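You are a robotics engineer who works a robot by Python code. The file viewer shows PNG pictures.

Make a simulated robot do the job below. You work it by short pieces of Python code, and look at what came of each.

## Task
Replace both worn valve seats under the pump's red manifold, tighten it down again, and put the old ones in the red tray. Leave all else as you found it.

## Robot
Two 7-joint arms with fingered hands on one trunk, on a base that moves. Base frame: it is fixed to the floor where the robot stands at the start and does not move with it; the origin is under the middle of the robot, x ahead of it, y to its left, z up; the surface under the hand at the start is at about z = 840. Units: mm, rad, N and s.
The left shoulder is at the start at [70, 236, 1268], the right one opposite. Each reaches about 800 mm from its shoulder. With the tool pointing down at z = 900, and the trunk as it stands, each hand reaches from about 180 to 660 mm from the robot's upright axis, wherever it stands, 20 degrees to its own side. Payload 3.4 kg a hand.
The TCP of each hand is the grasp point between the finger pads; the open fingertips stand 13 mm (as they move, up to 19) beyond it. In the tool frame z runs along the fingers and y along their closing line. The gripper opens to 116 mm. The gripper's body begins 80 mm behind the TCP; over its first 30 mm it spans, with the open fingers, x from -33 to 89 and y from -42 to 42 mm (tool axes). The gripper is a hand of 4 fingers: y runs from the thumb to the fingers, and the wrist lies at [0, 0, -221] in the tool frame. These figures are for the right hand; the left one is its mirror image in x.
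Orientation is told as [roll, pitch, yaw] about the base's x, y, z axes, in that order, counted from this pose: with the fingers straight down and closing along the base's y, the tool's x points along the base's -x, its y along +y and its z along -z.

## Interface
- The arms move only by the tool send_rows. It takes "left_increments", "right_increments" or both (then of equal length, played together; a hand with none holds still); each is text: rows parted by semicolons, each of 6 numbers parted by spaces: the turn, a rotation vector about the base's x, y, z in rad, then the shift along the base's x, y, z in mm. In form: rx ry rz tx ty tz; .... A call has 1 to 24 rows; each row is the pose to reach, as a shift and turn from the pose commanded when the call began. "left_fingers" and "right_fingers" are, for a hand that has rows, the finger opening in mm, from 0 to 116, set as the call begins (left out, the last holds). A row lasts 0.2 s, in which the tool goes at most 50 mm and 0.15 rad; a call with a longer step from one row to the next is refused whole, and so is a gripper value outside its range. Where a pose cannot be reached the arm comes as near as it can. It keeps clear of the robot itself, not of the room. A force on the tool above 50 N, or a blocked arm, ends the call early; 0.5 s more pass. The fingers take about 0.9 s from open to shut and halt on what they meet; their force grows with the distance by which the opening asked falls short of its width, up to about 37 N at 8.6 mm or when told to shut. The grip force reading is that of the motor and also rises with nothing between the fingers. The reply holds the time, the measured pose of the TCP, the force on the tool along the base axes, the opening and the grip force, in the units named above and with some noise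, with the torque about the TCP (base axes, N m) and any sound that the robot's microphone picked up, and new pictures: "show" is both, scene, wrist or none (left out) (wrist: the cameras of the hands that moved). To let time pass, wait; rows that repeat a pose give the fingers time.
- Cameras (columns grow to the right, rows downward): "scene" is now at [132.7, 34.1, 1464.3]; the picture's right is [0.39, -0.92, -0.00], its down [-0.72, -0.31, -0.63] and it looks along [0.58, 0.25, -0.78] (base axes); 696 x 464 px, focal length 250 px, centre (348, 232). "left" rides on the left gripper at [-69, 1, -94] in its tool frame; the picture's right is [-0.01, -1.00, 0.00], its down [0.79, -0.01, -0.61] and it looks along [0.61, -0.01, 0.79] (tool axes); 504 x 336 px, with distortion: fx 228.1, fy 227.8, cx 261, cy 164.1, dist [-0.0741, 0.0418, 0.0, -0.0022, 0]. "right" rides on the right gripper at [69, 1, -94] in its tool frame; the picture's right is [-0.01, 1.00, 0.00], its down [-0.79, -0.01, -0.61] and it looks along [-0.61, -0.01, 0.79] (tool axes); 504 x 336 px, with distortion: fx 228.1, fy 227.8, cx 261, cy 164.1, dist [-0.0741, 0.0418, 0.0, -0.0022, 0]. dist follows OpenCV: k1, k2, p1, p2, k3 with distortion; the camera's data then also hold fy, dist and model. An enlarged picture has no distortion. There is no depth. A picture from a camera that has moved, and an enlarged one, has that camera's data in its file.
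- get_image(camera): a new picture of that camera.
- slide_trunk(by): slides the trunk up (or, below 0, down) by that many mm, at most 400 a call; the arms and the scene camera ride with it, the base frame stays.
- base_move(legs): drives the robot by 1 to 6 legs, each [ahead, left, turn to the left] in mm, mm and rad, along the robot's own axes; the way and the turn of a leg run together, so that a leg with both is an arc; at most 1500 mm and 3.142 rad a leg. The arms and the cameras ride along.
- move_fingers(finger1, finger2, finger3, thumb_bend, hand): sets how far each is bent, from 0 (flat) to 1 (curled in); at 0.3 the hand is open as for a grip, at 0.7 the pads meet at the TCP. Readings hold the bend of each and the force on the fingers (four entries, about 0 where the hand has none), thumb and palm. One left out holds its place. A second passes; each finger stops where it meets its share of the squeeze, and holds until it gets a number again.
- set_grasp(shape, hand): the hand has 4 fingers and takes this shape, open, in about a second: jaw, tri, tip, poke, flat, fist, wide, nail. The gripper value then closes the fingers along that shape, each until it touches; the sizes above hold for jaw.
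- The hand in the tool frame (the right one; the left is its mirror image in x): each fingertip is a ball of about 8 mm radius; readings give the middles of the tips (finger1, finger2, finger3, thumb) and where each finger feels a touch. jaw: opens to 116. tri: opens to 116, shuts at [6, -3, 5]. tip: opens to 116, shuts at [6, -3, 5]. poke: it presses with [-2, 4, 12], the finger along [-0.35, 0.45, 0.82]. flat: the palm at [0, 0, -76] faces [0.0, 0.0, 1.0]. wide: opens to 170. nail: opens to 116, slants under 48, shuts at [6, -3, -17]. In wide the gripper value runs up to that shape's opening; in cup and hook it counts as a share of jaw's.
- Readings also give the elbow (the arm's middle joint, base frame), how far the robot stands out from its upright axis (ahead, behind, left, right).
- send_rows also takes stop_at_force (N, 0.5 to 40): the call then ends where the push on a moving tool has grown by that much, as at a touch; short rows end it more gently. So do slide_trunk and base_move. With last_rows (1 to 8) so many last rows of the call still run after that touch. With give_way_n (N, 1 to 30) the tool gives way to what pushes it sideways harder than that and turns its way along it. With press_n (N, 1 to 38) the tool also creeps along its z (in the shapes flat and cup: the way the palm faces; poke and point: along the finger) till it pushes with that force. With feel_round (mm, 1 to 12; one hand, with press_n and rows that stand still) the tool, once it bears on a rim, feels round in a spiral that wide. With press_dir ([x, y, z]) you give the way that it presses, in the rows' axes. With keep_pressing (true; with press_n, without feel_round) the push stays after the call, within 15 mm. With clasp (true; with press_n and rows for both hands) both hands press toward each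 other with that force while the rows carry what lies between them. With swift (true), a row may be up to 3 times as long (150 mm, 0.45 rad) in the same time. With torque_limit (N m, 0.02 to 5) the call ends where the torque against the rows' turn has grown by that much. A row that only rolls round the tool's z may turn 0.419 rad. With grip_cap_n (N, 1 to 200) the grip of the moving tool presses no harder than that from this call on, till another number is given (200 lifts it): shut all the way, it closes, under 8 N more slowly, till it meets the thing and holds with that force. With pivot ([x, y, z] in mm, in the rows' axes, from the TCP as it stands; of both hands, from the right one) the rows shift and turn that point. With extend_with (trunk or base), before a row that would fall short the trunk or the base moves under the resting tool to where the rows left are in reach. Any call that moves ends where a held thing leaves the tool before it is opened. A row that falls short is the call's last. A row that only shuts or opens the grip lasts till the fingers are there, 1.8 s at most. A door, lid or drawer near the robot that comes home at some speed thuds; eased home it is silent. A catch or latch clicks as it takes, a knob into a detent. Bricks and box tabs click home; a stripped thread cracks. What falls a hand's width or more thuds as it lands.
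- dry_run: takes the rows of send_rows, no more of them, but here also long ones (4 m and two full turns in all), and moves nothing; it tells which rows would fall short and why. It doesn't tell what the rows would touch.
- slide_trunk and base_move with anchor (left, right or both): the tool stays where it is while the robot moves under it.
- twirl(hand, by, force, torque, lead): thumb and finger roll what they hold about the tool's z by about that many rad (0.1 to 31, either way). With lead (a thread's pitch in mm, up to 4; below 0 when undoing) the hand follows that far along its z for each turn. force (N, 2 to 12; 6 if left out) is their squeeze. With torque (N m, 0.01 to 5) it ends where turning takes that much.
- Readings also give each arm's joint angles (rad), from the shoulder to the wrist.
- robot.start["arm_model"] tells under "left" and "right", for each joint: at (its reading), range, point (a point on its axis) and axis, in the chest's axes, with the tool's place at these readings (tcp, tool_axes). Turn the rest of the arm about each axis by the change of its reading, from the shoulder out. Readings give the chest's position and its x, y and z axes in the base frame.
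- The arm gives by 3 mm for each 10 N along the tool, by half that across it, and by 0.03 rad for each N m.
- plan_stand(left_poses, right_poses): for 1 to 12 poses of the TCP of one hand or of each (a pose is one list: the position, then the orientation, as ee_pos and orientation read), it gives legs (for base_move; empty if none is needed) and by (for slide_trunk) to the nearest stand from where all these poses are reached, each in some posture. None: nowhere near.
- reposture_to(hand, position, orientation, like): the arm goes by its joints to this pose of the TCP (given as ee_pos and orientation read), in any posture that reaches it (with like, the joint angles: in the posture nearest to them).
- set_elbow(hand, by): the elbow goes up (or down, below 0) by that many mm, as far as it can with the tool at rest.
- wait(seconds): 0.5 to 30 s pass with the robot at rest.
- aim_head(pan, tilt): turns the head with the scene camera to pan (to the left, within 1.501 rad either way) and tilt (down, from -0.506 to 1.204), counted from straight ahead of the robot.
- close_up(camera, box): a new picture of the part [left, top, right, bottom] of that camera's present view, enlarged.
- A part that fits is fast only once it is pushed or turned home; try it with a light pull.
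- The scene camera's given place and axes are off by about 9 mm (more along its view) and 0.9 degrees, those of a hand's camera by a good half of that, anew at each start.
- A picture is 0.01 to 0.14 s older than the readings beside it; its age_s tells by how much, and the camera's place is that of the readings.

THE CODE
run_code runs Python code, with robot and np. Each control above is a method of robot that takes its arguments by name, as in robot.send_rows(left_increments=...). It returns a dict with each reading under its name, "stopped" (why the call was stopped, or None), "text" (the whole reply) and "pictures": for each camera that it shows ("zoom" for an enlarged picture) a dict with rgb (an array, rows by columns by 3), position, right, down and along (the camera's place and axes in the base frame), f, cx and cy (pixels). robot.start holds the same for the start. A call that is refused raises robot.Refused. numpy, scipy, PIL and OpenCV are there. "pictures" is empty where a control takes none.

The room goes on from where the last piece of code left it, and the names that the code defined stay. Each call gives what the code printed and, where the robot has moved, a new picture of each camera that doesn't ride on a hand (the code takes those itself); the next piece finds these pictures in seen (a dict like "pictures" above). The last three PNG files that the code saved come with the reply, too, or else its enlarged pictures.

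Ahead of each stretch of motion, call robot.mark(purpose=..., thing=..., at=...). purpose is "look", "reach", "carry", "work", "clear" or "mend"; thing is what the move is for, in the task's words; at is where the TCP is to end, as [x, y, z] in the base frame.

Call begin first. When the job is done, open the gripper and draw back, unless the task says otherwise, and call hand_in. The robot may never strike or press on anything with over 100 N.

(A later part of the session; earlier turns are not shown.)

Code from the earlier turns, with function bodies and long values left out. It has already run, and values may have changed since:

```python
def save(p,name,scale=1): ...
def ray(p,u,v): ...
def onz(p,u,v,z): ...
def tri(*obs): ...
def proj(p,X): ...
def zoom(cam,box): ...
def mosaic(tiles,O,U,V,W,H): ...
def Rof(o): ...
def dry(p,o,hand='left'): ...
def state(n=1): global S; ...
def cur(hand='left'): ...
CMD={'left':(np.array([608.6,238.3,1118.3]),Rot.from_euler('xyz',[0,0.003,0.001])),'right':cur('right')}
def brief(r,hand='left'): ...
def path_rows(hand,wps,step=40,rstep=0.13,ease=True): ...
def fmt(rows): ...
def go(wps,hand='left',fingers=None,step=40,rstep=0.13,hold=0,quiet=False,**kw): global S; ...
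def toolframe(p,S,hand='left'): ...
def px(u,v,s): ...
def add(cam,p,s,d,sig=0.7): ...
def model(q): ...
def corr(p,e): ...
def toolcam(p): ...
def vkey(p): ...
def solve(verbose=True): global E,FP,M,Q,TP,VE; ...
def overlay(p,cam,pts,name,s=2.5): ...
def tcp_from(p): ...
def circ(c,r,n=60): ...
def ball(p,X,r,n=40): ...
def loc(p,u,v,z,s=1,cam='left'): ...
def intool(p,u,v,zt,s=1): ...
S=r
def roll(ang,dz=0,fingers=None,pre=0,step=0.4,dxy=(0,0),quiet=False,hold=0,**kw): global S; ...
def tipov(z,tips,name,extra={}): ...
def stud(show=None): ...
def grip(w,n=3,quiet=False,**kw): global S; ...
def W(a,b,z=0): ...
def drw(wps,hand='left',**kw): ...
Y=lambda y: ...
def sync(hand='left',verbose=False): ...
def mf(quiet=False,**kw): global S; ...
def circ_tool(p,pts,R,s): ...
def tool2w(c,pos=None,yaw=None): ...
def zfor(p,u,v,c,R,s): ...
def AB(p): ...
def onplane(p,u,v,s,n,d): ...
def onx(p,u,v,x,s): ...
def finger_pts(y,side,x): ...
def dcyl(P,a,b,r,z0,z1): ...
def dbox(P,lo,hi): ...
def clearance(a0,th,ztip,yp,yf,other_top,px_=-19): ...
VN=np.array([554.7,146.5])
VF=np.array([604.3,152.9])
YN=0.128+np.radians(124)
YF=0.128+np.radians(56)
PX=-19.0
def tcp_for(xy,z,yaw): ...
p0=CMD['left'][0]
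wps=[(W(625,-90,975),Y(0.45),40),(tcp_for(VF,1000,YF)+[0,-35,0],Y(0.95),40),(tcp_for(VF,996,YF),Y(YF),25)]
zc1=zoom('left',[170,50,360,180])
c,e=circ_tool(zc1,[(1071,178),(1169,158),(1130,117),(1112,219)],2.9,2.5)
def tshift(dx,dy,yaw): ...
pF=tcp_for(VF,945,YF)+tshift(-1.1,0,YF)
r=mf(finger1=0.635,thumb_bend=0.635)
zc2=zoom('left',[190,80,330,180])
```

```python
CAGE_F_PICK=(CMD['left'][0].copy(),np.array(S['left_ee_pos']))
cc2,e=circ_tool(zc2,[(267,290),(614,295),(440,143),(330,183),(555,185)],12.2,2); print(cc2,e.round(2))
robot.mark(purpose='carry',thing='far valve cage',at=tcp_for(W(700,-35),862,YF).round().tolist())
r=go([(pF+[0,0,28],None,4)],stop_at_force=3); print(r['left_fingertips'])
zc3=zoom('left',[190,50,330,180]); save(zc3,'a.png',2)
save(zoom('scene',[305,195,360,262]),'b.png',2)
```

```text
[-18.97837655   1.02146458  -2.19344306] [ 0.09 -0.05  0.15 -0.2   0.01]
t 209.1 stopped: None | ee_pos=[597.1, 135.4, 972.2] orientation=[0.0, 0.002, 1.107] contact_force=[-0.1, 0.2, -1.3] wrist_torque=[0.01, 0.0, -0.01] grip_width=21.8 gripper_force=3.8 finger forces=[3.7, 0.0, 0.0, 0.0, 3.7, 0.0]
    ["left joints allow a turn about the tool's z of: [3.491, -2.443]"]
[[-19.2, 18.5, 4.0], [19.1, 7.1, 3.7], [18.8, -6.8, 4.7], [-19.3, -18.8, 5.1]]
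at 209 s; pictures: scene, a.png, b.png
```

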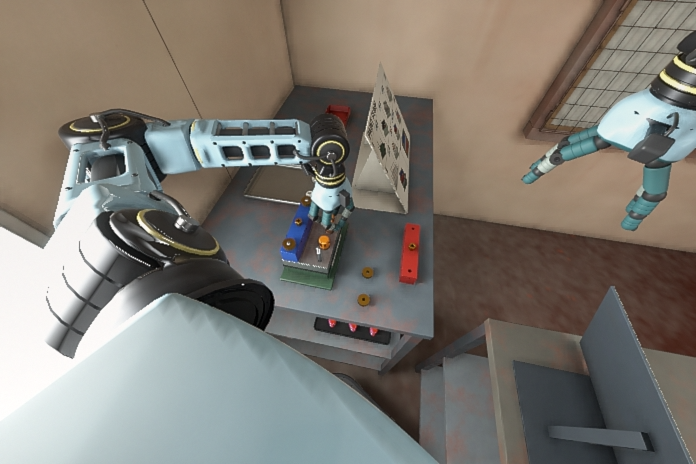

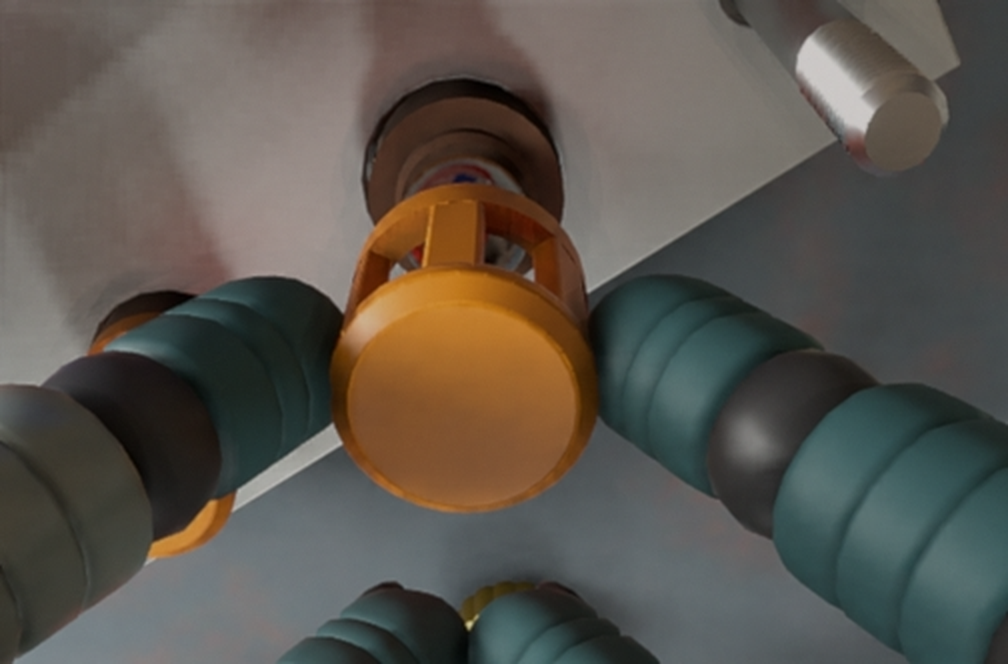

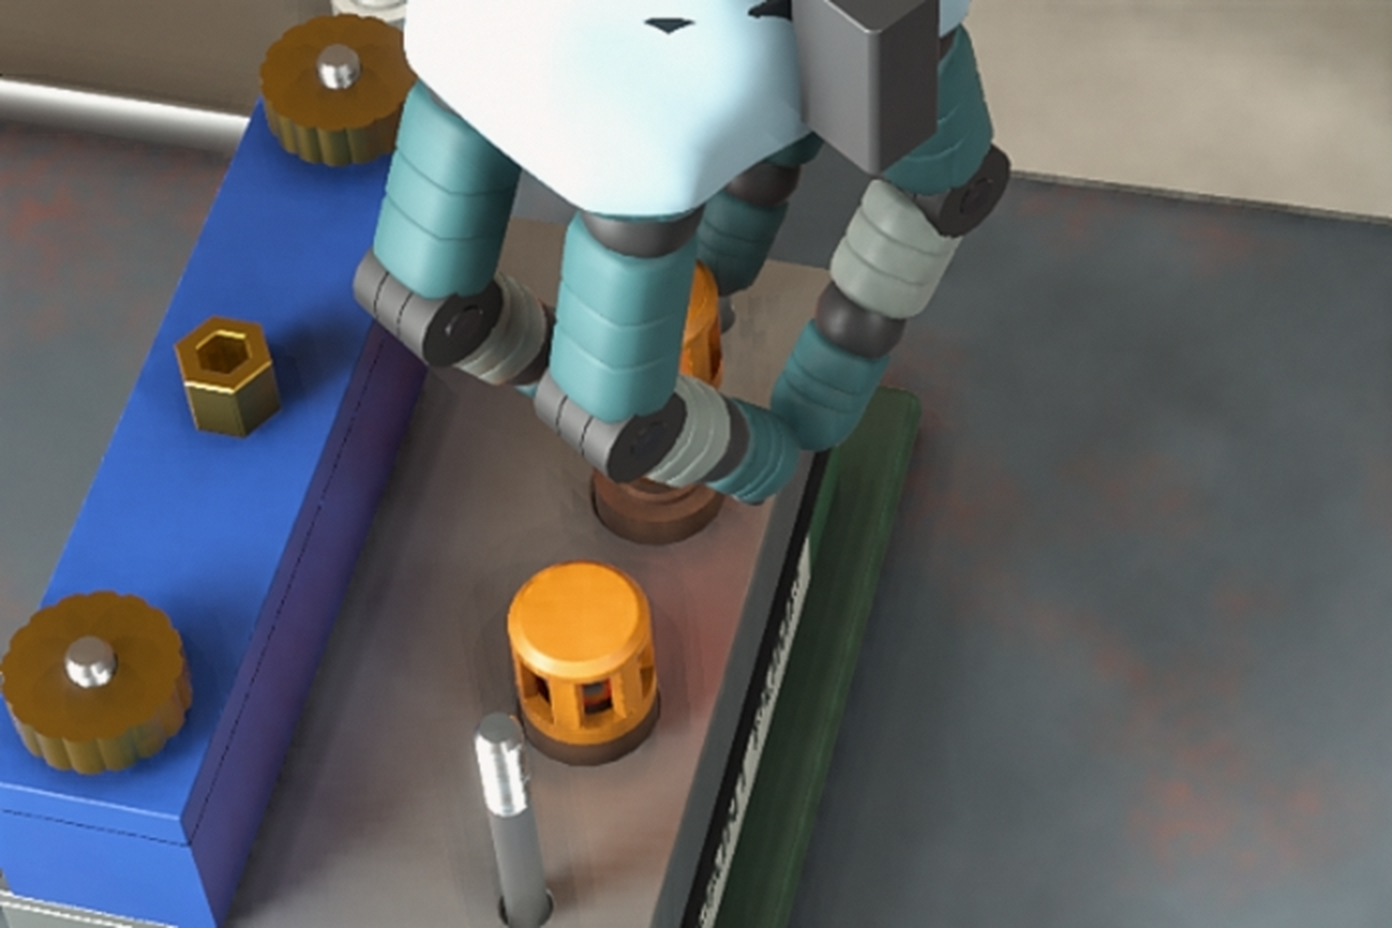

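```python
CF_SPOT=W(700,-35)
wps=[(tcp_for(W(625,10),978,YF),None,22),(tcp_for(W(680,-32),940,YF),None,30),(tcp_for(CF_SPOT,890,YF),None,28),(tcp_for(CF_SPOT,869,YF),None,11)]
r=go(wps); print(r['left_elbow'])
assert not r['stopped']
r=go([(tcp_for(CF_SPOT,856,YF),None,1.5)],stop_at_force=1.5); CMD['left']=(CMD['left'][0],Y(YF)); sync(verbose=True)
zc4=zoom('left',[190,80,330,180]); save(zc4,'a.png',2); print(tcp_from(zc4))
```

```text
t 211.6 stopped: None | ee_pos=[689.1, 38.5, 867.5] orientation=[0.002, 0.003, 1.107] contact_force=[0.6, -0.3, 0.6] wrist_torque=[0.02, 0.03, -0.03] grip_width=21.7 gripper_force=3.7 finger forces=[3.6, 0.0, 0.0, 0.0, 3.7, 0.1]
    ["left joints allow a turn about the tool's z of: [3.491, -2.967]"]
[483.6, 266.9, 1124.2]
t 213.7 stopped: stopped in row 8 (left hand): the force on the tool changed by as much as was asked; the commanded pose now lies on the row's line, as far along as the tool got | ee_pos=[689.7, 39.5, 861.5] orientation=[0.0, 0.002, 1.107] contact_force=[0.4, 0.4, 1.2] wrist_torque=[0.01, -0.01, 0.02] grip_width=21.4 gripper_force=4.2 finger forces=[4.1, 0.0, 0.1, 0.1, 3.9, 0.1]
    ["left joints allow a turn about the tool's z of: [3.491, -2.967]", "stopped in row 8 (left hand): the force on the tool changed by as much as was asked; the commanded pose now lies on the row's line, as far along as the tool got"]
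cmd est [690.43  38.43 861.06] had [689.7  39.5 861.5]
(array([689.27857387,  38.31281323, 862.36795097]), array([1.00214219e-03, 8.95886725e-04, 1.10560541e+00]))
at 214 s; pictures: scene, a.png
```

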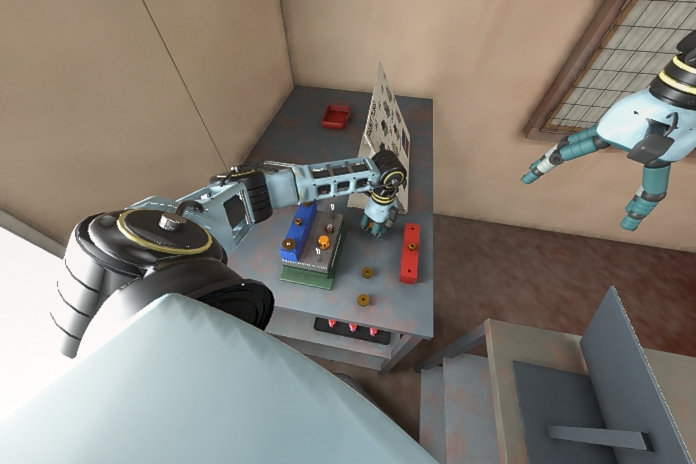

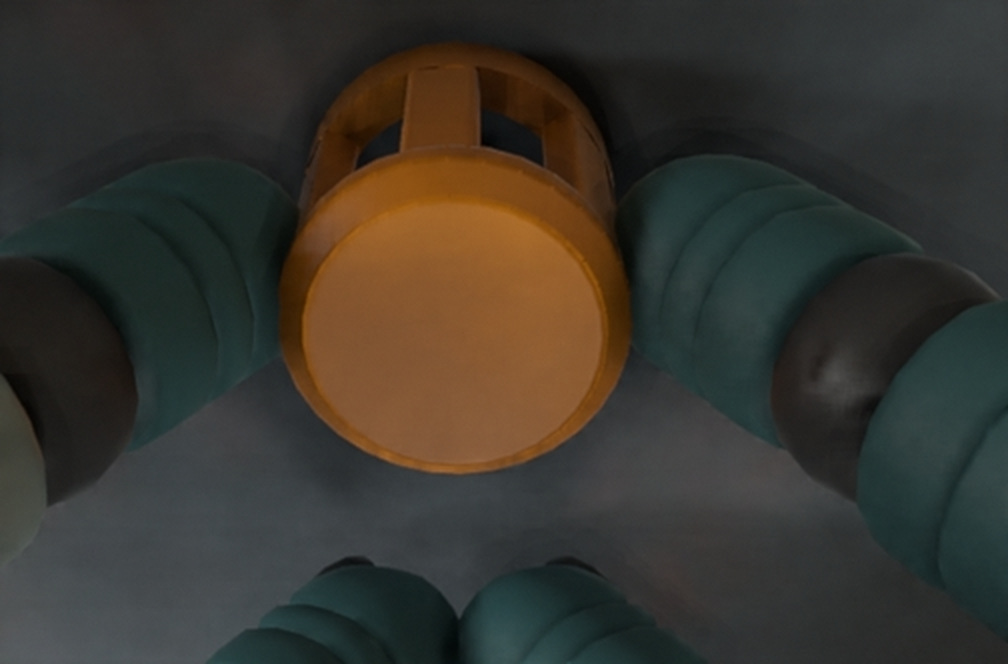

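```python
robot.mark(purpose='clear',thing='far valve cage',at=tcp_for(CF_SPOT,895,YF).round().tolist())
r=mf(finger1=0.58,thumb_bend=0.58)
CAGE_F_PARK=(CMD['left'][0].copy(),np.array(S['left_ee_pos']))
zc5=zoom('left',[190,80,330,180]); save(zc5,'a.png',2)
assert max(r['left_finger forces'])<0.6
robot.mark(purpose='reach',thing='near valve cage',at=tcp_for(VN,945,YN).round().tolist())
wps=[(tcp_for(CF_SPOT,895,YF),None,17),(tcp_for(W(660,-25),960,1.5),Y(1.5),30),(tcp_for(W(600,25),997,2.0),Y(2.0),30),(tcp_for(VN,995,YN),Y(YN),25),(tcp_for(VN,970,YN),None,13)]
t=drw(wps); assert 'every row' in t,t
r=go(wps,hold=1); print(r['left_joint angles'],r['left_elbow'])
zc6=zoom('left',[170,50,360,180]); save(zc6,'b.png',2.5); print(tcp_from(zc6),CMD['left'][0])
```

```text
t 214.8 stopped: None | ee_pos=[689.7, 39.5, 861.4] orientation=[0.0, 0.003, 1.107] contact_force=[0.0, 0.3, -0.4] wrist_torque=[0.01, 0.02, 0.02] grip_width=39.9 gripper_force=0.0 finger forces=[0.0, 0.0, 0.0, 0.0, 0.0, 0.1]
    [[-18.7, 27.0, 5.2], [19.1, 7.1, 3.7], [18.8, -6.8, 4.7], [-18.5, -26.9, 4.5]] [0.57, 0.7, 0.71, 0.57] []
t 218.4 stopped: None | ee_pos=[566.5, 131.5, 967.9] orientation=[-0.002, 0.002, 2.292] contact_force=[0.7, -0.8, -0.4] wrist_torque=[0.01, 0.01, 0.02] grip_width=38.9 gripper_force=0.0 finger forces=[0.0, 0.0, 0.0, 0.1, 0.1, 0.1]
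    ["left joints allow a turn about the tool's z of: [4.887, -1.047]"]
[0.321, 1.463, -0.557, 2.26, -1.805, 1.457, 1.866] [410.0, 394.9, 1231.8]
(array([566.73041595, 133.77005699, 969.94660225]), array([-2.38609432e-03,  4.90563298e-04,  2.28898651e+00])) [567.24846494 132.23339467 970.        ]
at 218 s; pictures: scene, a.png, b.png
```

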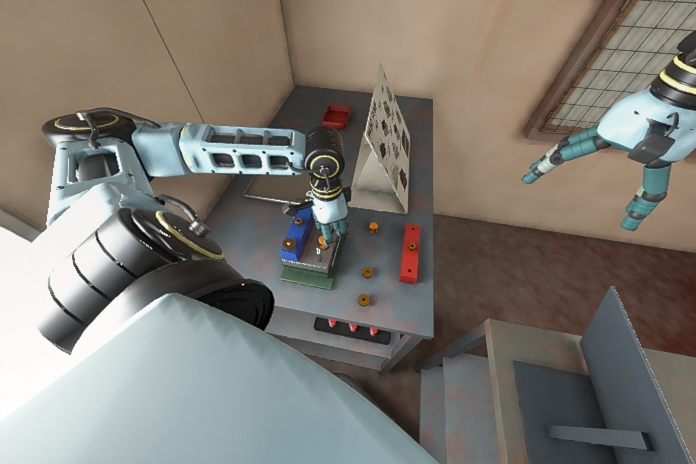

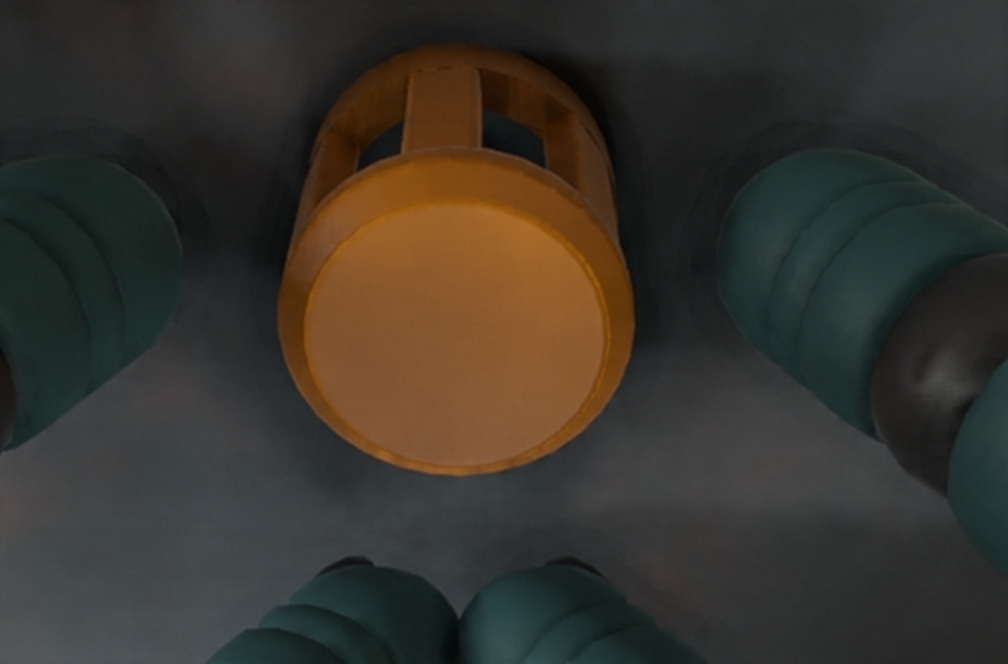

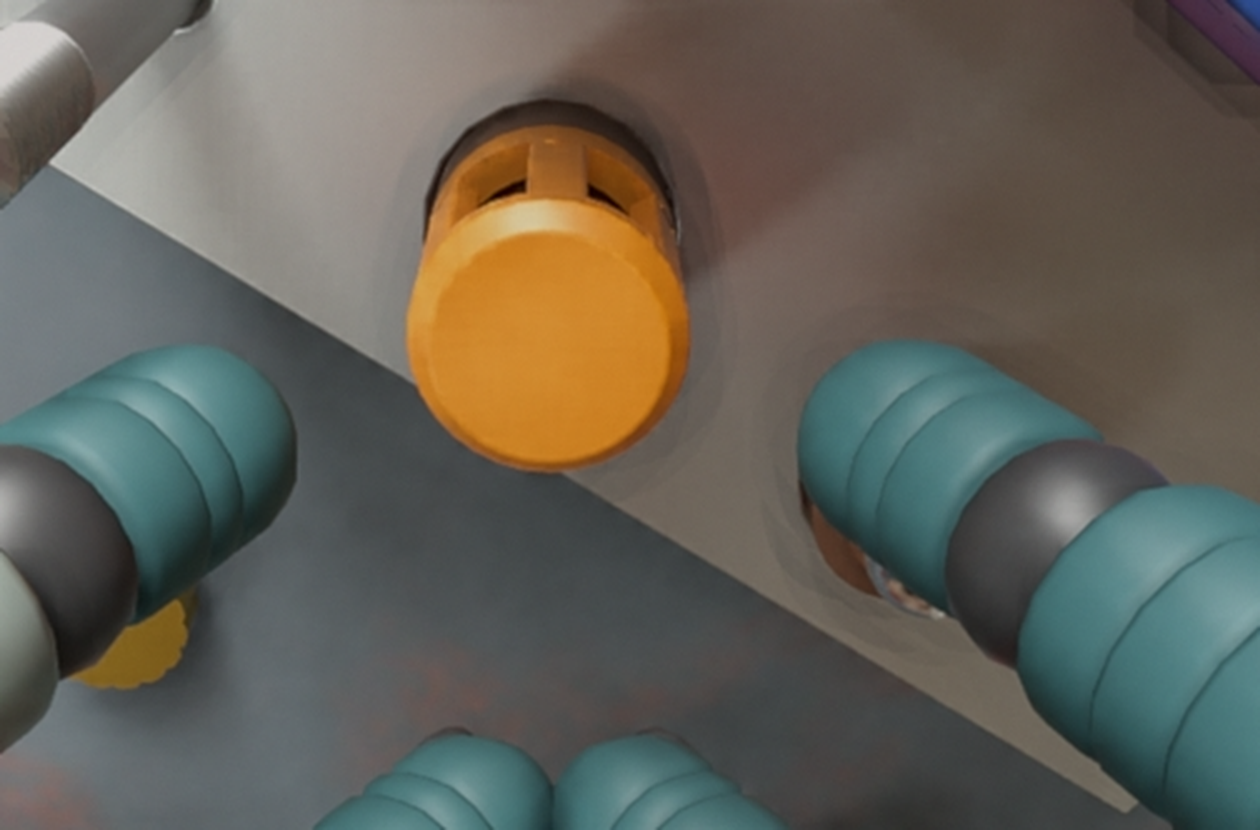

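```python
c,e=circ_tool(zc6,[(407,325),(689,330),(548,197),(455,232),(640,230)],12.2,2.5); print(c.round(2),e.round(2),tool2w(c).round(1))
pN=tcp_for(VN,945,YN)+tshift(np.clip(c[0]+19.2,-2,2),c[1]-0.4,YN); print(pN)
r=go([(pN+[0,0,12],None,13),(pN,None,4)],stop_at_force=3)
assert not r['stopped']
r=mf(finger1=0.635,thumb_bend=0.635)
CAGE_N_PICK=(CMD['left'][0].copy(),np.array(S['left_ee_pos']))
zc7=zoom('left',[190,80,330,180]); save(zc7,'a.png',2); print(tcp_from(zc7))
assert r['left_finger forces'][0]>1.5 and r['left_finger forces'][4]>1.5
CN_SPOT=W(628,-35)
robot.mark(purpose='carry',thing='near valve cage',at=tcp_for(CN_SPOT,862,YN).round().tolist())
r=go([(pN+[0,0,28],None,4)],stop_at_force=3)
zc8=zoom('left',[190,50,330,180]); save(zc8,'b.png',2)
```

```text
[-20.81   0.55  21.77] [ 0.07 -0.06  0.04 -0.12  0.07] [552.4 146.8 946.1]
[566.07419445 133.3390109  945.        ]
t 220.0 stopped: None | ee_pos=[565.4, 133.1, 943.2] orientation=[-0.002, 0.002, 2.292] contact_force=[0.0, 0.3, 0.3] wrist_torque=[0.0, -0.01, -0.02] grip_width=38.9 gripper_force=0.1 finger forces=[0.0, 0.0, 0.0, 0.1, 0.0, 0.0]
    ["left joints allow a turn about the tool's z of: [4.887, -1.222]"]
t 221.2 stopped: None | ee_pos=[565.3, 133.2, 943.3] orientation=[-0.002, 0.002, 2.292] contact_force=[0.2, -0.5, -0.4] wrist_torque=[0.0, 0.0, 0.02] grip_width=22.3 gripper_force=3.8 finger forces=[3.4, 0.0, 0.0, 0.0, 3.1, 0.1]
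    [[-19.0, 17.4, 5.4], [19.1, 7.1, 3.7], [18.8, -6.8, 4.7], [-18.1, -18.3, 4.9]] [0.63, 0.7, 0.71, 0.63] ['left_touch: [[-18.4, 12.1, 4.6], -, -, [-17.0, -11.9, 3.1]]']
(array([566.62902582, 134.26245628, 944.98921701]), array([-2.06691805e-03, -2.61224018e-04,  2.29023926e+00]))
t 223.1 stopped: None | ee_pos=[566.8, 133.9, 971.8] orientation=[-0.003, 0.002, 2.292] contact_force=[-1.1, 0.4, -0.3] wrist_torque=[0.01, 0.0, 0.01] grip_width=22.2 gripper_force=3.2 finger forces=[3.3, 0.1, 0.0, 0.0, 3.2, 0.0]
    ["left joints allow a turn about the tool's z of: [4.712, -1.047]"]
at 223 s; pictures: scene, a.png, b.png
```

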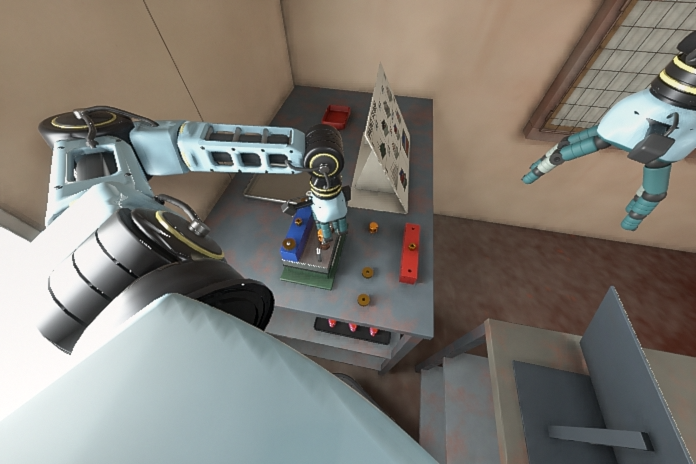

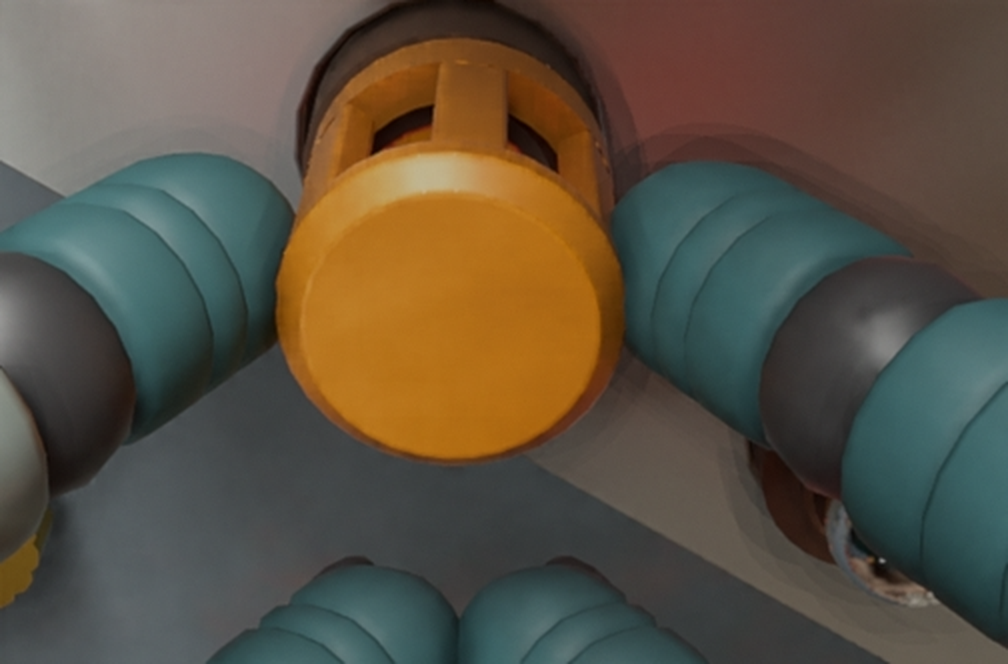

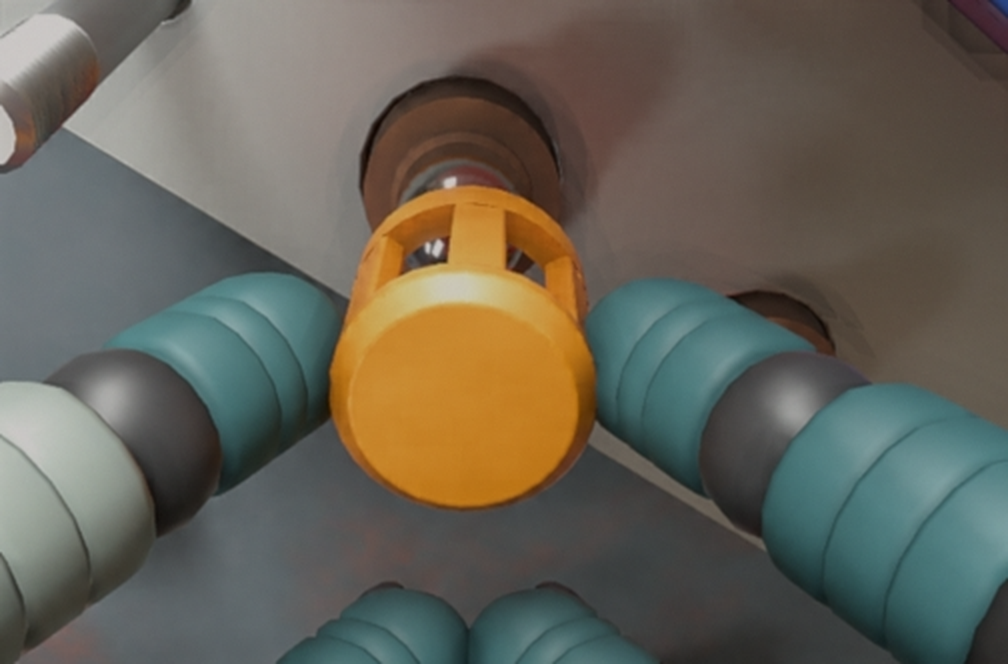

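```python
wps=[(tcp_for(W(570,10),978,YN),None,22),(tcp_for(W(615,-32),940,YN),None,30),(tcp_for(CN_SPOT,890,YN),None,28),(tcp_for(CN_SPOT,868,YN),None,11)]
r=go(wps); print(r['left_elbow'])
assert not r['stopped']
r=go([(tcp_for(CN_SPOT,856,YN),None,1.5)],stop_at_force=1.5); CMD['left']=(CMD['left'][0],Y(YN)); sync(verbose=True)
robot.mark(purpose='clear',thing='near valve cage',at=tcp_for(CN_SPOT,895,YN).round().tolist())
r=mf(finger1=0.59,thumb_bend=0.59)
CAGE_N_PARK=(CMD['left'][0].copy(),np.array(S['left_ee_pos']))
zc9=zoom('left',[190,80,330,180]); save(zc9,'a.png',2)
zv2=zoom('scene',[305,212,350,262]); save(zv2,'b.png',2.5)
```

```text
t 225.6 stopped: None | ee_pos=[637.0, 33.7, 866.7] orientation=[-0.001, -0.001, 2.29] contact_force=[-0.4, -0.4, 0.2] wrist_torque=[0.01, 0.02, -0.01] grip_width=22.2 gripper_force=3.0 finger forces=[3.1, 0.0, 0.0, 0.0, 3.2, 0.0]
    ["left joints allow a turn about the tool's z of: [4.887, -1.745]"]
[461.0, 284.1, 1108.8]
t 227.3 stopped: stopped in row 6 (left hand): the force on the tool changed by as much as was asked; the commanded pose now lies on the row's line, as far along as the tool got | ee_pos=[640.6, 32.3, 862.1] orientation=[-0.003, 0.0, 2.291] contact_force=[-0.2, 0.2, -0.1] wrist_torque=[-0.01, 0.01, 0.0] grip_width=21.8 gripper_force=3.8 finger forces=[3.6, 0.0, 0.1, 0.1, 3.6, 0.1]
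    ["left joints allow a turn about the tool's z of: [4.887, -1.745]", "stopped in row 6 (left hand): the force on the tool changed by as much as was asked; the commanded pose now lies on the row's line, as far along as the tool got"]
cmd est [639.57  32.49 861.55] had [640.6  32.3 862.1]
t 228.3 stopped: None | ee_pos=[640.6, 32.4, 861.9] orientation=[-0.003, 0.0, 2.291] contact_force=[-0.2, -0.7, -0.2] wrist_torque=[-0.02, 0.01, 0.03] grip_width=34.8 gripper_force=0.0 finger forces=[0.0, 0.1, 0.0, 0.1, 0.0, 0.1]
    [[-18.4, 25.4, 4.1], [19.1, 7.1, 3.7], [18.8, -6.8, 4.7], [-17.6, -24.9, 4.7]] [0.58, 0.7, 0.71, 0.59] []
at 228 s; pictures: scene, a.png, b.png
```

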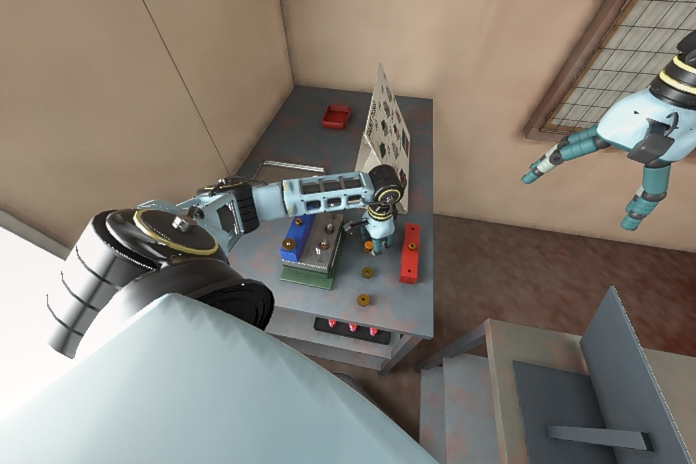

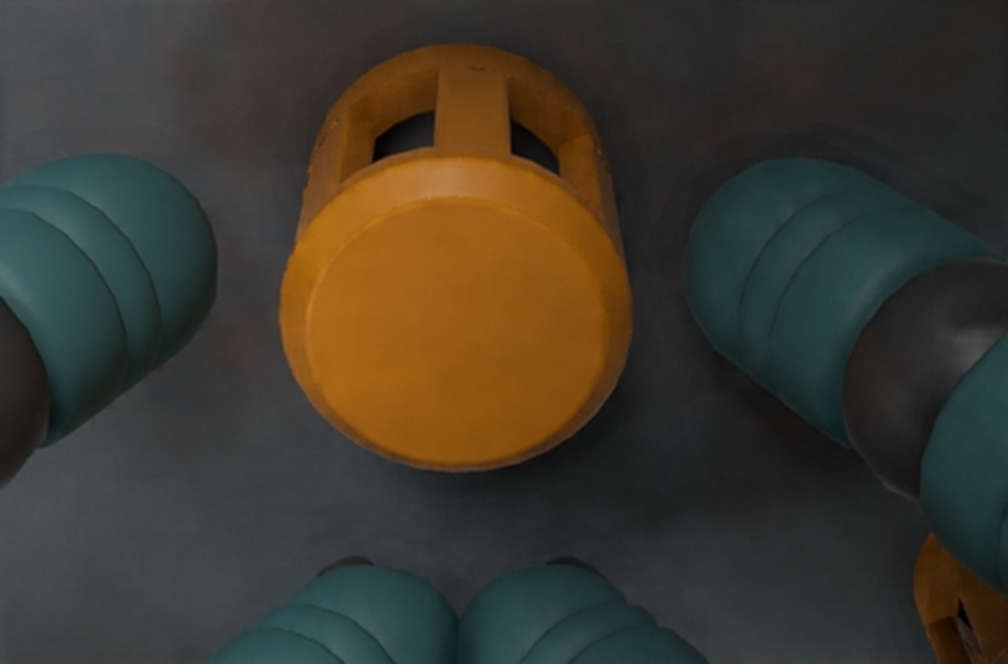

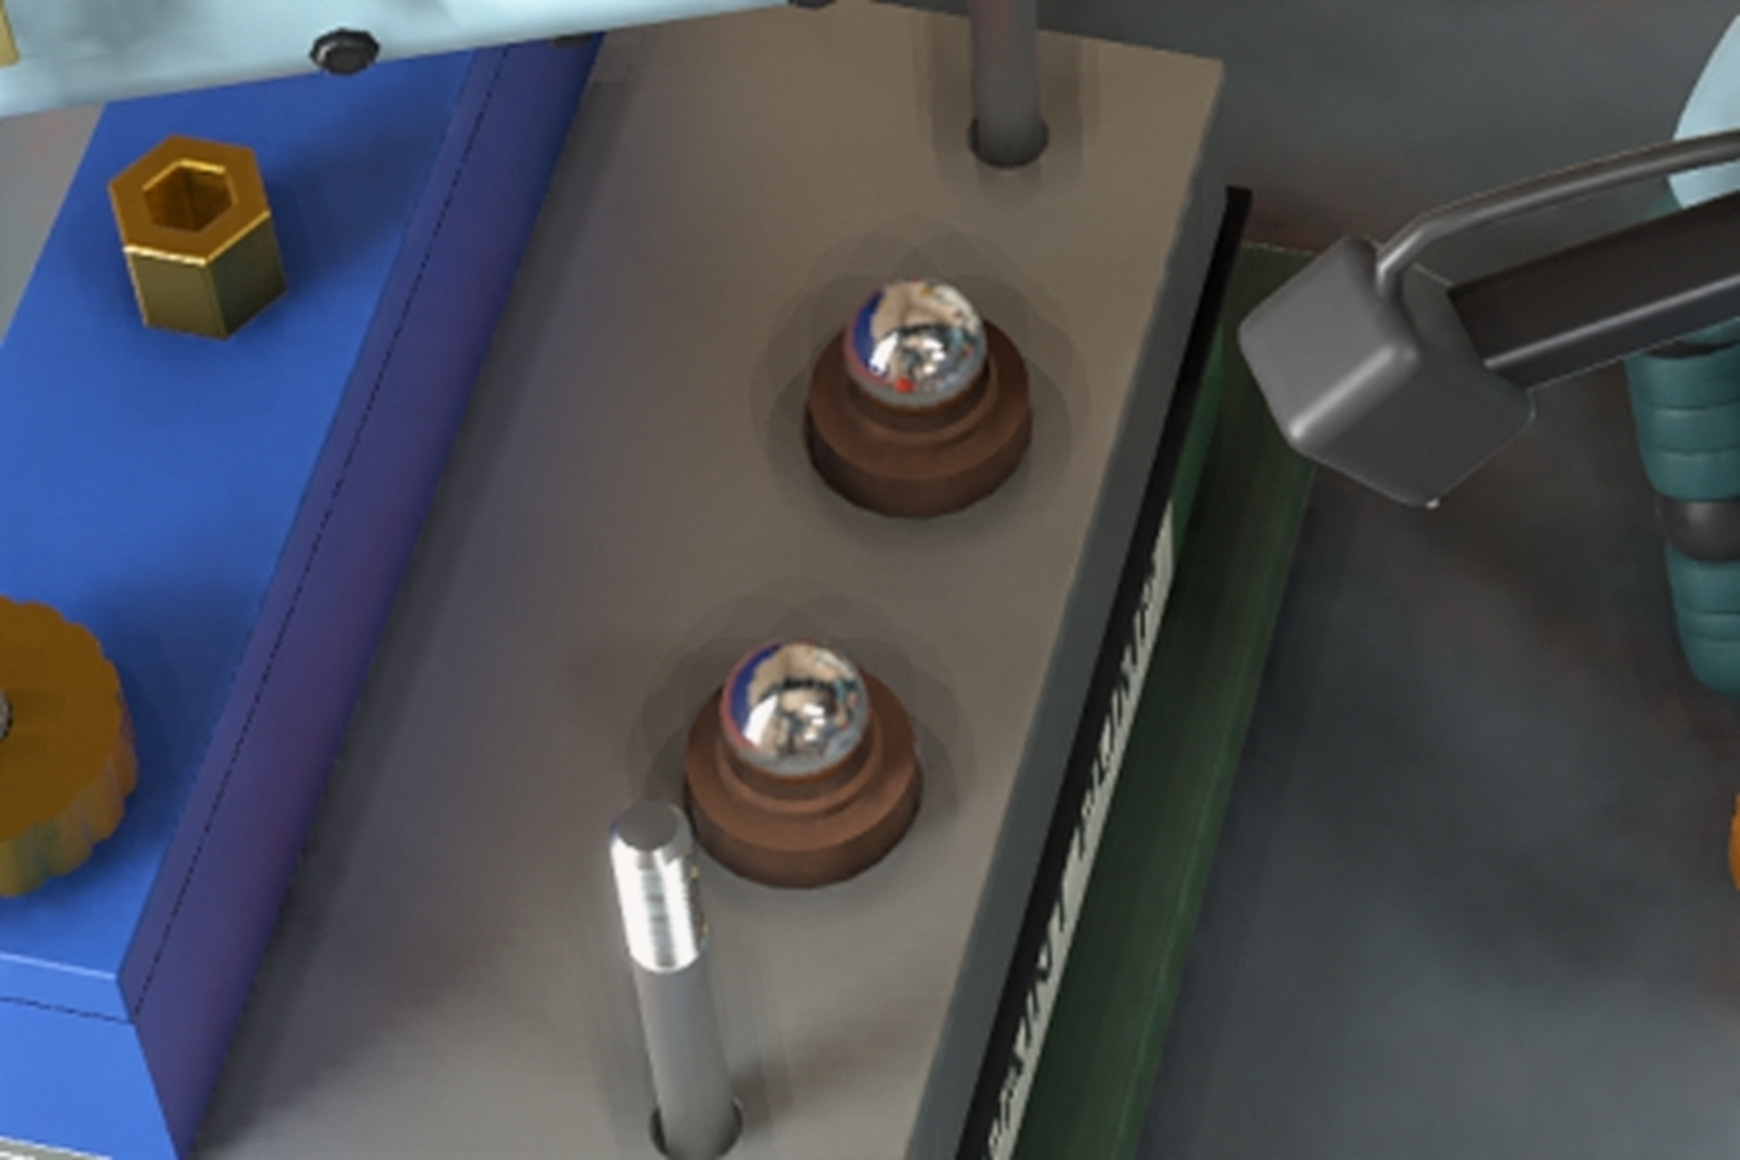

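```python
pv=corr(zv2,E['scene'])
hN=onz(pv,*px(696,1125,2.5),919.5); hF=onz(pv,*px(1007,138,2.5),919.5); print(hN,hF)
u_=(hF-hN)/np.linalg.norm(hF-hN); cN=(hN+hF)/2-25*u_; cF_=(hN+hF)/2+25*u_
def zat(p,u,v,s,xy):
    o,d=ray(p,*px(u,v,s)); t=((xy[:2]-o[:2])@d[:2])/(d[:2]@d[:2]); X=o+d*t; return X, np.linalg.norm(X-o)
for (u,v),c0,dpx in (((795,709),cN,146),((916,345),cF_,141)):
    X,D=zat(pv,u,v,2.5,c0); print('ball',X.round(1),(X-c0).round(1),'dia',dpx/2.5/zv2['f']*((X-pv['position'])@pv['along']))
dirc=(cN-pv['position'])[:2]; dirc/=np.linalg.norm(dirc)
print('shoulder',zat(pv,799,843,2.5,cN[:2]-12.5*dirc)[0],'base',zat(pv,799,886,2.5,cN[:2]-12.5*dirc)[0],'boss',zat(pv,797,795,2.5,cN[:2]-8.7*dirc)[0])
robot.mark(purpose='reach',thing='near valve ball',at=(pN*[1,1,0]+[0,0,940]).round().tolist())
pNb=pN+[0,0,-5]
wps=[(tcp_for(CN_SPOT,895,YN),None,17),(tcp_for(W(605,-28),955,YN),None,32),(tcp_for(W(572,15),975,YN),None,30),(pN+[0,0,25],None,25),(pN+[0,0,15],None,10)]
t=drw(wps); assert 'every row' in t,t
r=go(wps,hold=1)
zb1=zoom('left',[200,60,320,150]); save(zb1,'a.png',2.5); print(tcp_from(zb1),CMD['left'][0])
```

```text
[512.39119081 141.36019039 919.5       ] [647.36416219 158.98704149 919.5       ]
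ball [555.2 146.7 934.8] [ 0.1 -0.2 15.3] dia 15.631813821854065
ball [605.  152.7 934.6] [ 0.3 -0.7 15.1] dia 15.797344293191356
shoulder [543.56672408 141.9365852  927.90912069] base [543.26128686 142.47980115 919.35304038] boss [547.12144328 143.36453492 931.42272991]
t 231.0 stopped: None | ee_pos=[565.3, 132.5, 959.5] orientation=[-0.003, 0.0, 2.291] contact_force=[-0.5, 1.0, 0.3] wrist_torque=[0.02, 0.0, 0.0] grip_width=33.9 gripper_force=0.1 finger forces=[0.0, 0.1, 0.1, 0.0, 0.0, 0.1]
    ["left joints allow a turn about the tool's z of: [4.887, -1.222]"]
(array([565.44346794, 134.40696412, 959.73363383]), array([1.01937619e-03, 4.52815004e-04, 2.28992712e+00])) [566.07419445 133.3390109  960.        ]
at 231 s; pictures: scene, a.png
```

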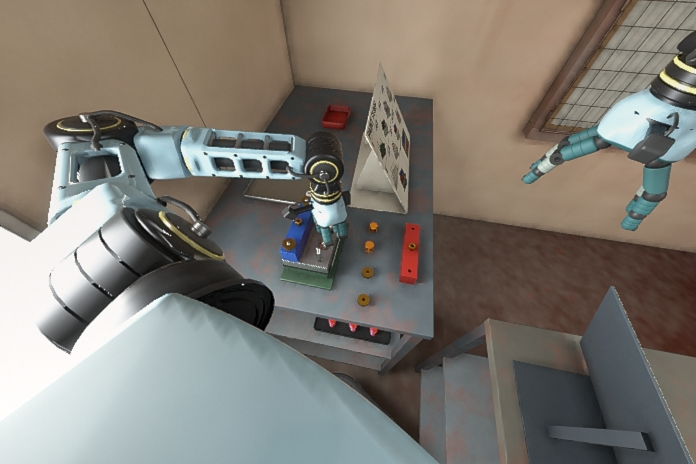

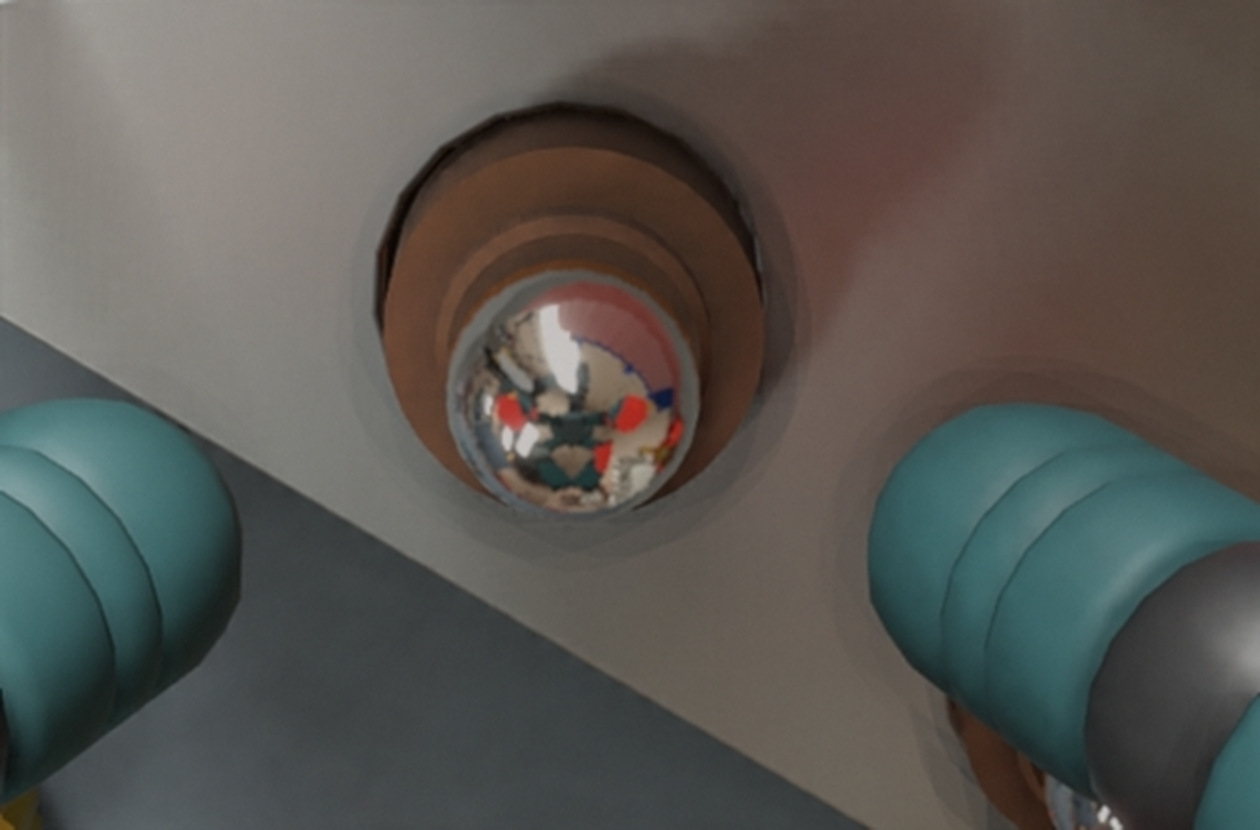

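```python
def circ_at(p,pts,zt,s):
    P=np.array([intool(p,u,v,zt,s) for u,v in pts]); A_=np.c_[2*P[:,:2],np.ones(len(P))]
    q=np.linalg.lstsq(A_,(P[:,:2]**2).sum(1),rcond=None)[0]; return q[:2],float(np.sqrt(q[2]+q[0]**2+q[1]**2))
pts=[(385,325),(765,330),(572,147),(440,205),(705,203),(440,458),(715,460)]
print(circ_tool(zb1,pts,12.5,2.5)); cs,R=circ_at(zb1,pts,959.6-927.7,2.5); print(cs,R)
print('ball',intool(zb1,573,393,959.6-934.8,2.5))
print('well',circ_at(zb1,[(376,275),(400,195),(450,140),(555,101),(680,140),(745,215),(766,290)],959.6-919.5,2.5))
```

```text
(array([-57.41838561,  -2.11927635, -95.76910234]), array([4.05483647e-10, 4.05300682e-10, 2.43771225e-10, 2.95557356e-10,
       2.90334867e-10, 5.35617772e-10, 5.34184252e-10]))
[-19.89042507  -0.19027504] 12.071743772928343
ball [-19.53974287  -0.0932781   24.8       ]
well (array([-19.29726179,   0.32212702]), 13.10358741085251)
at 231 s; pictures: none, as the robot has not moved
```

```python
robot.mark(purpose='reach',thing='near worn valve seat',at=(pN*[1,1,0]+[0,0,932]).round().tolist())
pNs=pN+tshift(-0.4,-0.4,YN); pNs[2]=0
r=go([(pNs+[0,0,942],None,9)],quiet=True)
r=go([(pNs+[0,0,929],None,1.5)],stop_at_force=1.8); CMD['left']=(CMD['left'][0],Y(YN)); sync(verbose=True)
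r=mf(finger1=0.64,thumb_bend=0.64)
SEAT_N_PICK=(CMD['left'][0].copy(),np.array(S['left_ee_pos']))
zs1=zoom('left',[190,80,330,180]); save(zs1,'a.png',2); print(tcp_from(zs1))
```

```text
t 234.6 stopped: stopped in row 9 (left hand): the force on the tool changed by as much as was asked; the commanded pose now lies on the row's line, as far along as the tool got | ee_pos=[566.3, 134.3, 931.6] orientation=[-0.003, 0.0, 2.291] contact_force=[-1.1, 0.8, -0.4] wrist_torque=[0.01, 0.04, -0.01] grip_width=32.6 gripper_force=0.0 finger forces=[0.0, 0.0, 0.1, 0.0, 0.1, 0.1]
    ["left joints allow a turn about the tool's z of: [4.887, -1.571]", "stopped in row 9 (left hand): the force on the tool changed by as much as was asked; the commanded pose now lies on the row's line, as far along as the tool got"]
cmd est [566.22 134.05 930.22] had [566.3 134.3 931.6]
t 235.8 stopped: None | ee_pos=[566.6, 133.6, 931.6] orientation=[-0.003, -0.002, 2.291] contact_force=[-1.4, -0.9, 2.8] wrist_torque=[0.03, 0.06, 0.05] grip_width=16.0 gripper_force=3.7 finger forces=[4.1, 0.0, 0.0, 0.1, 2.4, 0.1]
    [[-19.0, 16.3, 3.6], [19.1, 7.1, 3.7], [18.8, -6.8, 4.7], [-19.2, -15.0, 2.7]] [0.65, 0.7, 0.71, 0.64] ['left_touch: [[-17.6, 12.5, 8.9], -, -, [-18.4, -11.5, 8.7]]']
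(array([565.46748853, 134.90935734, 931.47462306]), array([-1.86185771e-03, -1.82191224e-03,  2.28918558e+00]))
at 236 s; pictures: scene, a.png
```

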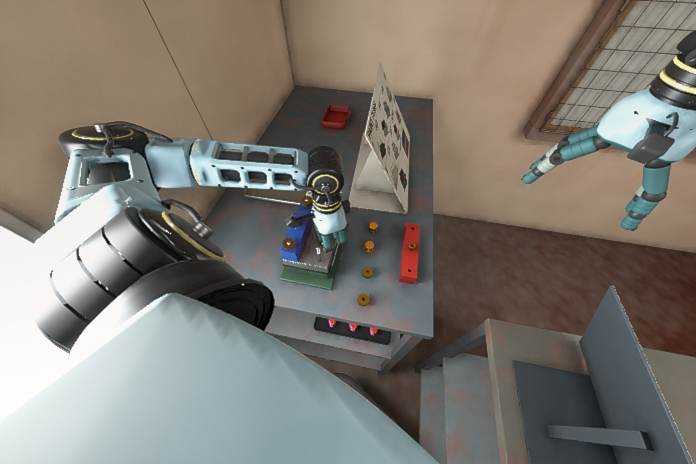

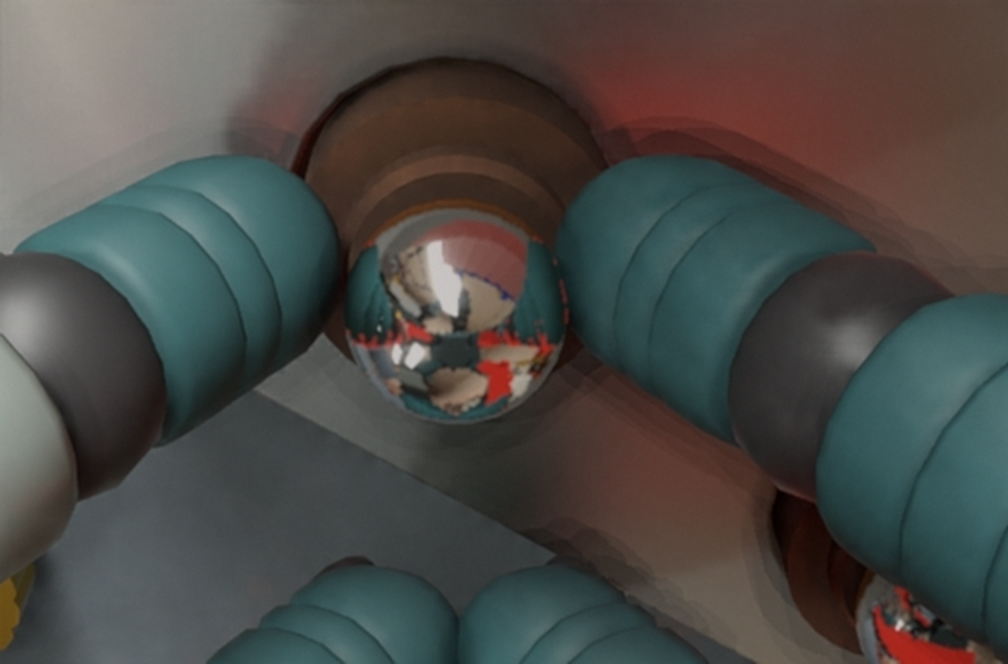

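```python
robot.mark(purpose='mend',thing='near worn valve seat',at=(pNs+[0,0,930]).round().tolist())
r=mf(finger1=0.59,thumb_bend=0.59)
r=go([(pNs+[0,0,928.7],None,1.5)],hold=2); print(r['left_fingertips'],[l for l in r['text'].split('\n') if 'touch' in l])
r=mf(finger1=0.622,thumb_bend=0.622)
zs1=zoom('left',[190,80,330,180]); save(zs1,'a.png',2); print(tcp_from(zs1))
```

```text
t 237.2 stopped: None | ee_pos=[565.5, 134.4, 930.4] orientation=[-0.003, 0.0, 2.291] contact_force=[0.8, 0.0, -0.3] wrist_torque=[0.0, 0.01, 0.02] grip_width=31.9 gripper_force=0.1 finger forces=[0.0, 0.0, 0.0, 0.1, 0.0, 0.1]
    [[-19.1, 23.8, 3.8], [19.1, 7.1, 3.7], [18.8, -6.8, 4.7], [-19.7, -22.7, 3.2]] [0.59, 0.7, 0.71, 0.59] []
t 238.6 stopped: None | ee_pos=[565.4, 134.2, 930.1] orientation=[-0.002, 0.001, 2.288] contact_force=[0.4, -0.4, 3.0] wrist_torque=[-0.01, 0.08, -0.04] grip_width=31.9 gripper_force=1.1 finger forces=[2.9, 0.0, 0.0, 0.1, 0.0, 0.0]
    ["left joints allow a turn about the tool's z of: [4.887, -1.571]"]
[[-18.8, 24.2, 5.3], [19.1, 7.1, 3.7], [18.8, -6.8, 4.7], [-19.2, -23.6, 5.8]] ['left_touch: [[-18.6, 26.5, 13.9], -, -, -]']
t 240.0 stopped: None | ee_pos=[566.2, 134.2, 929.3] orientation=[-0.003, 0.0, 2.291] contact_force=[1.6, -1.2, 1.1] wrist_torque=[0.04, -0.03, -0.01] grip_width=26.1 gripper_force=0.8 finger forces=[0.0, 0.0, 0.0, 0.0, 2.3, 0.0]
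    [[-19.3, 23.1, 1.7], [19.1, 7.1, 3.7], [18.8, -6.8, 4.7], [-19.1, -18.5, 4.0]] [0.6, 0.7, 0.71, 0.62] ['left_touch: [-, -, -, [-14.8, -20.7, 12.9]]']
(array([566.41042426, 134.29737836, 930.71250764]), array([-3.05344249e-03,  5.87469957e-05,  2.29020105e+00]))
at 240 s; pictures: scene, a.png
```

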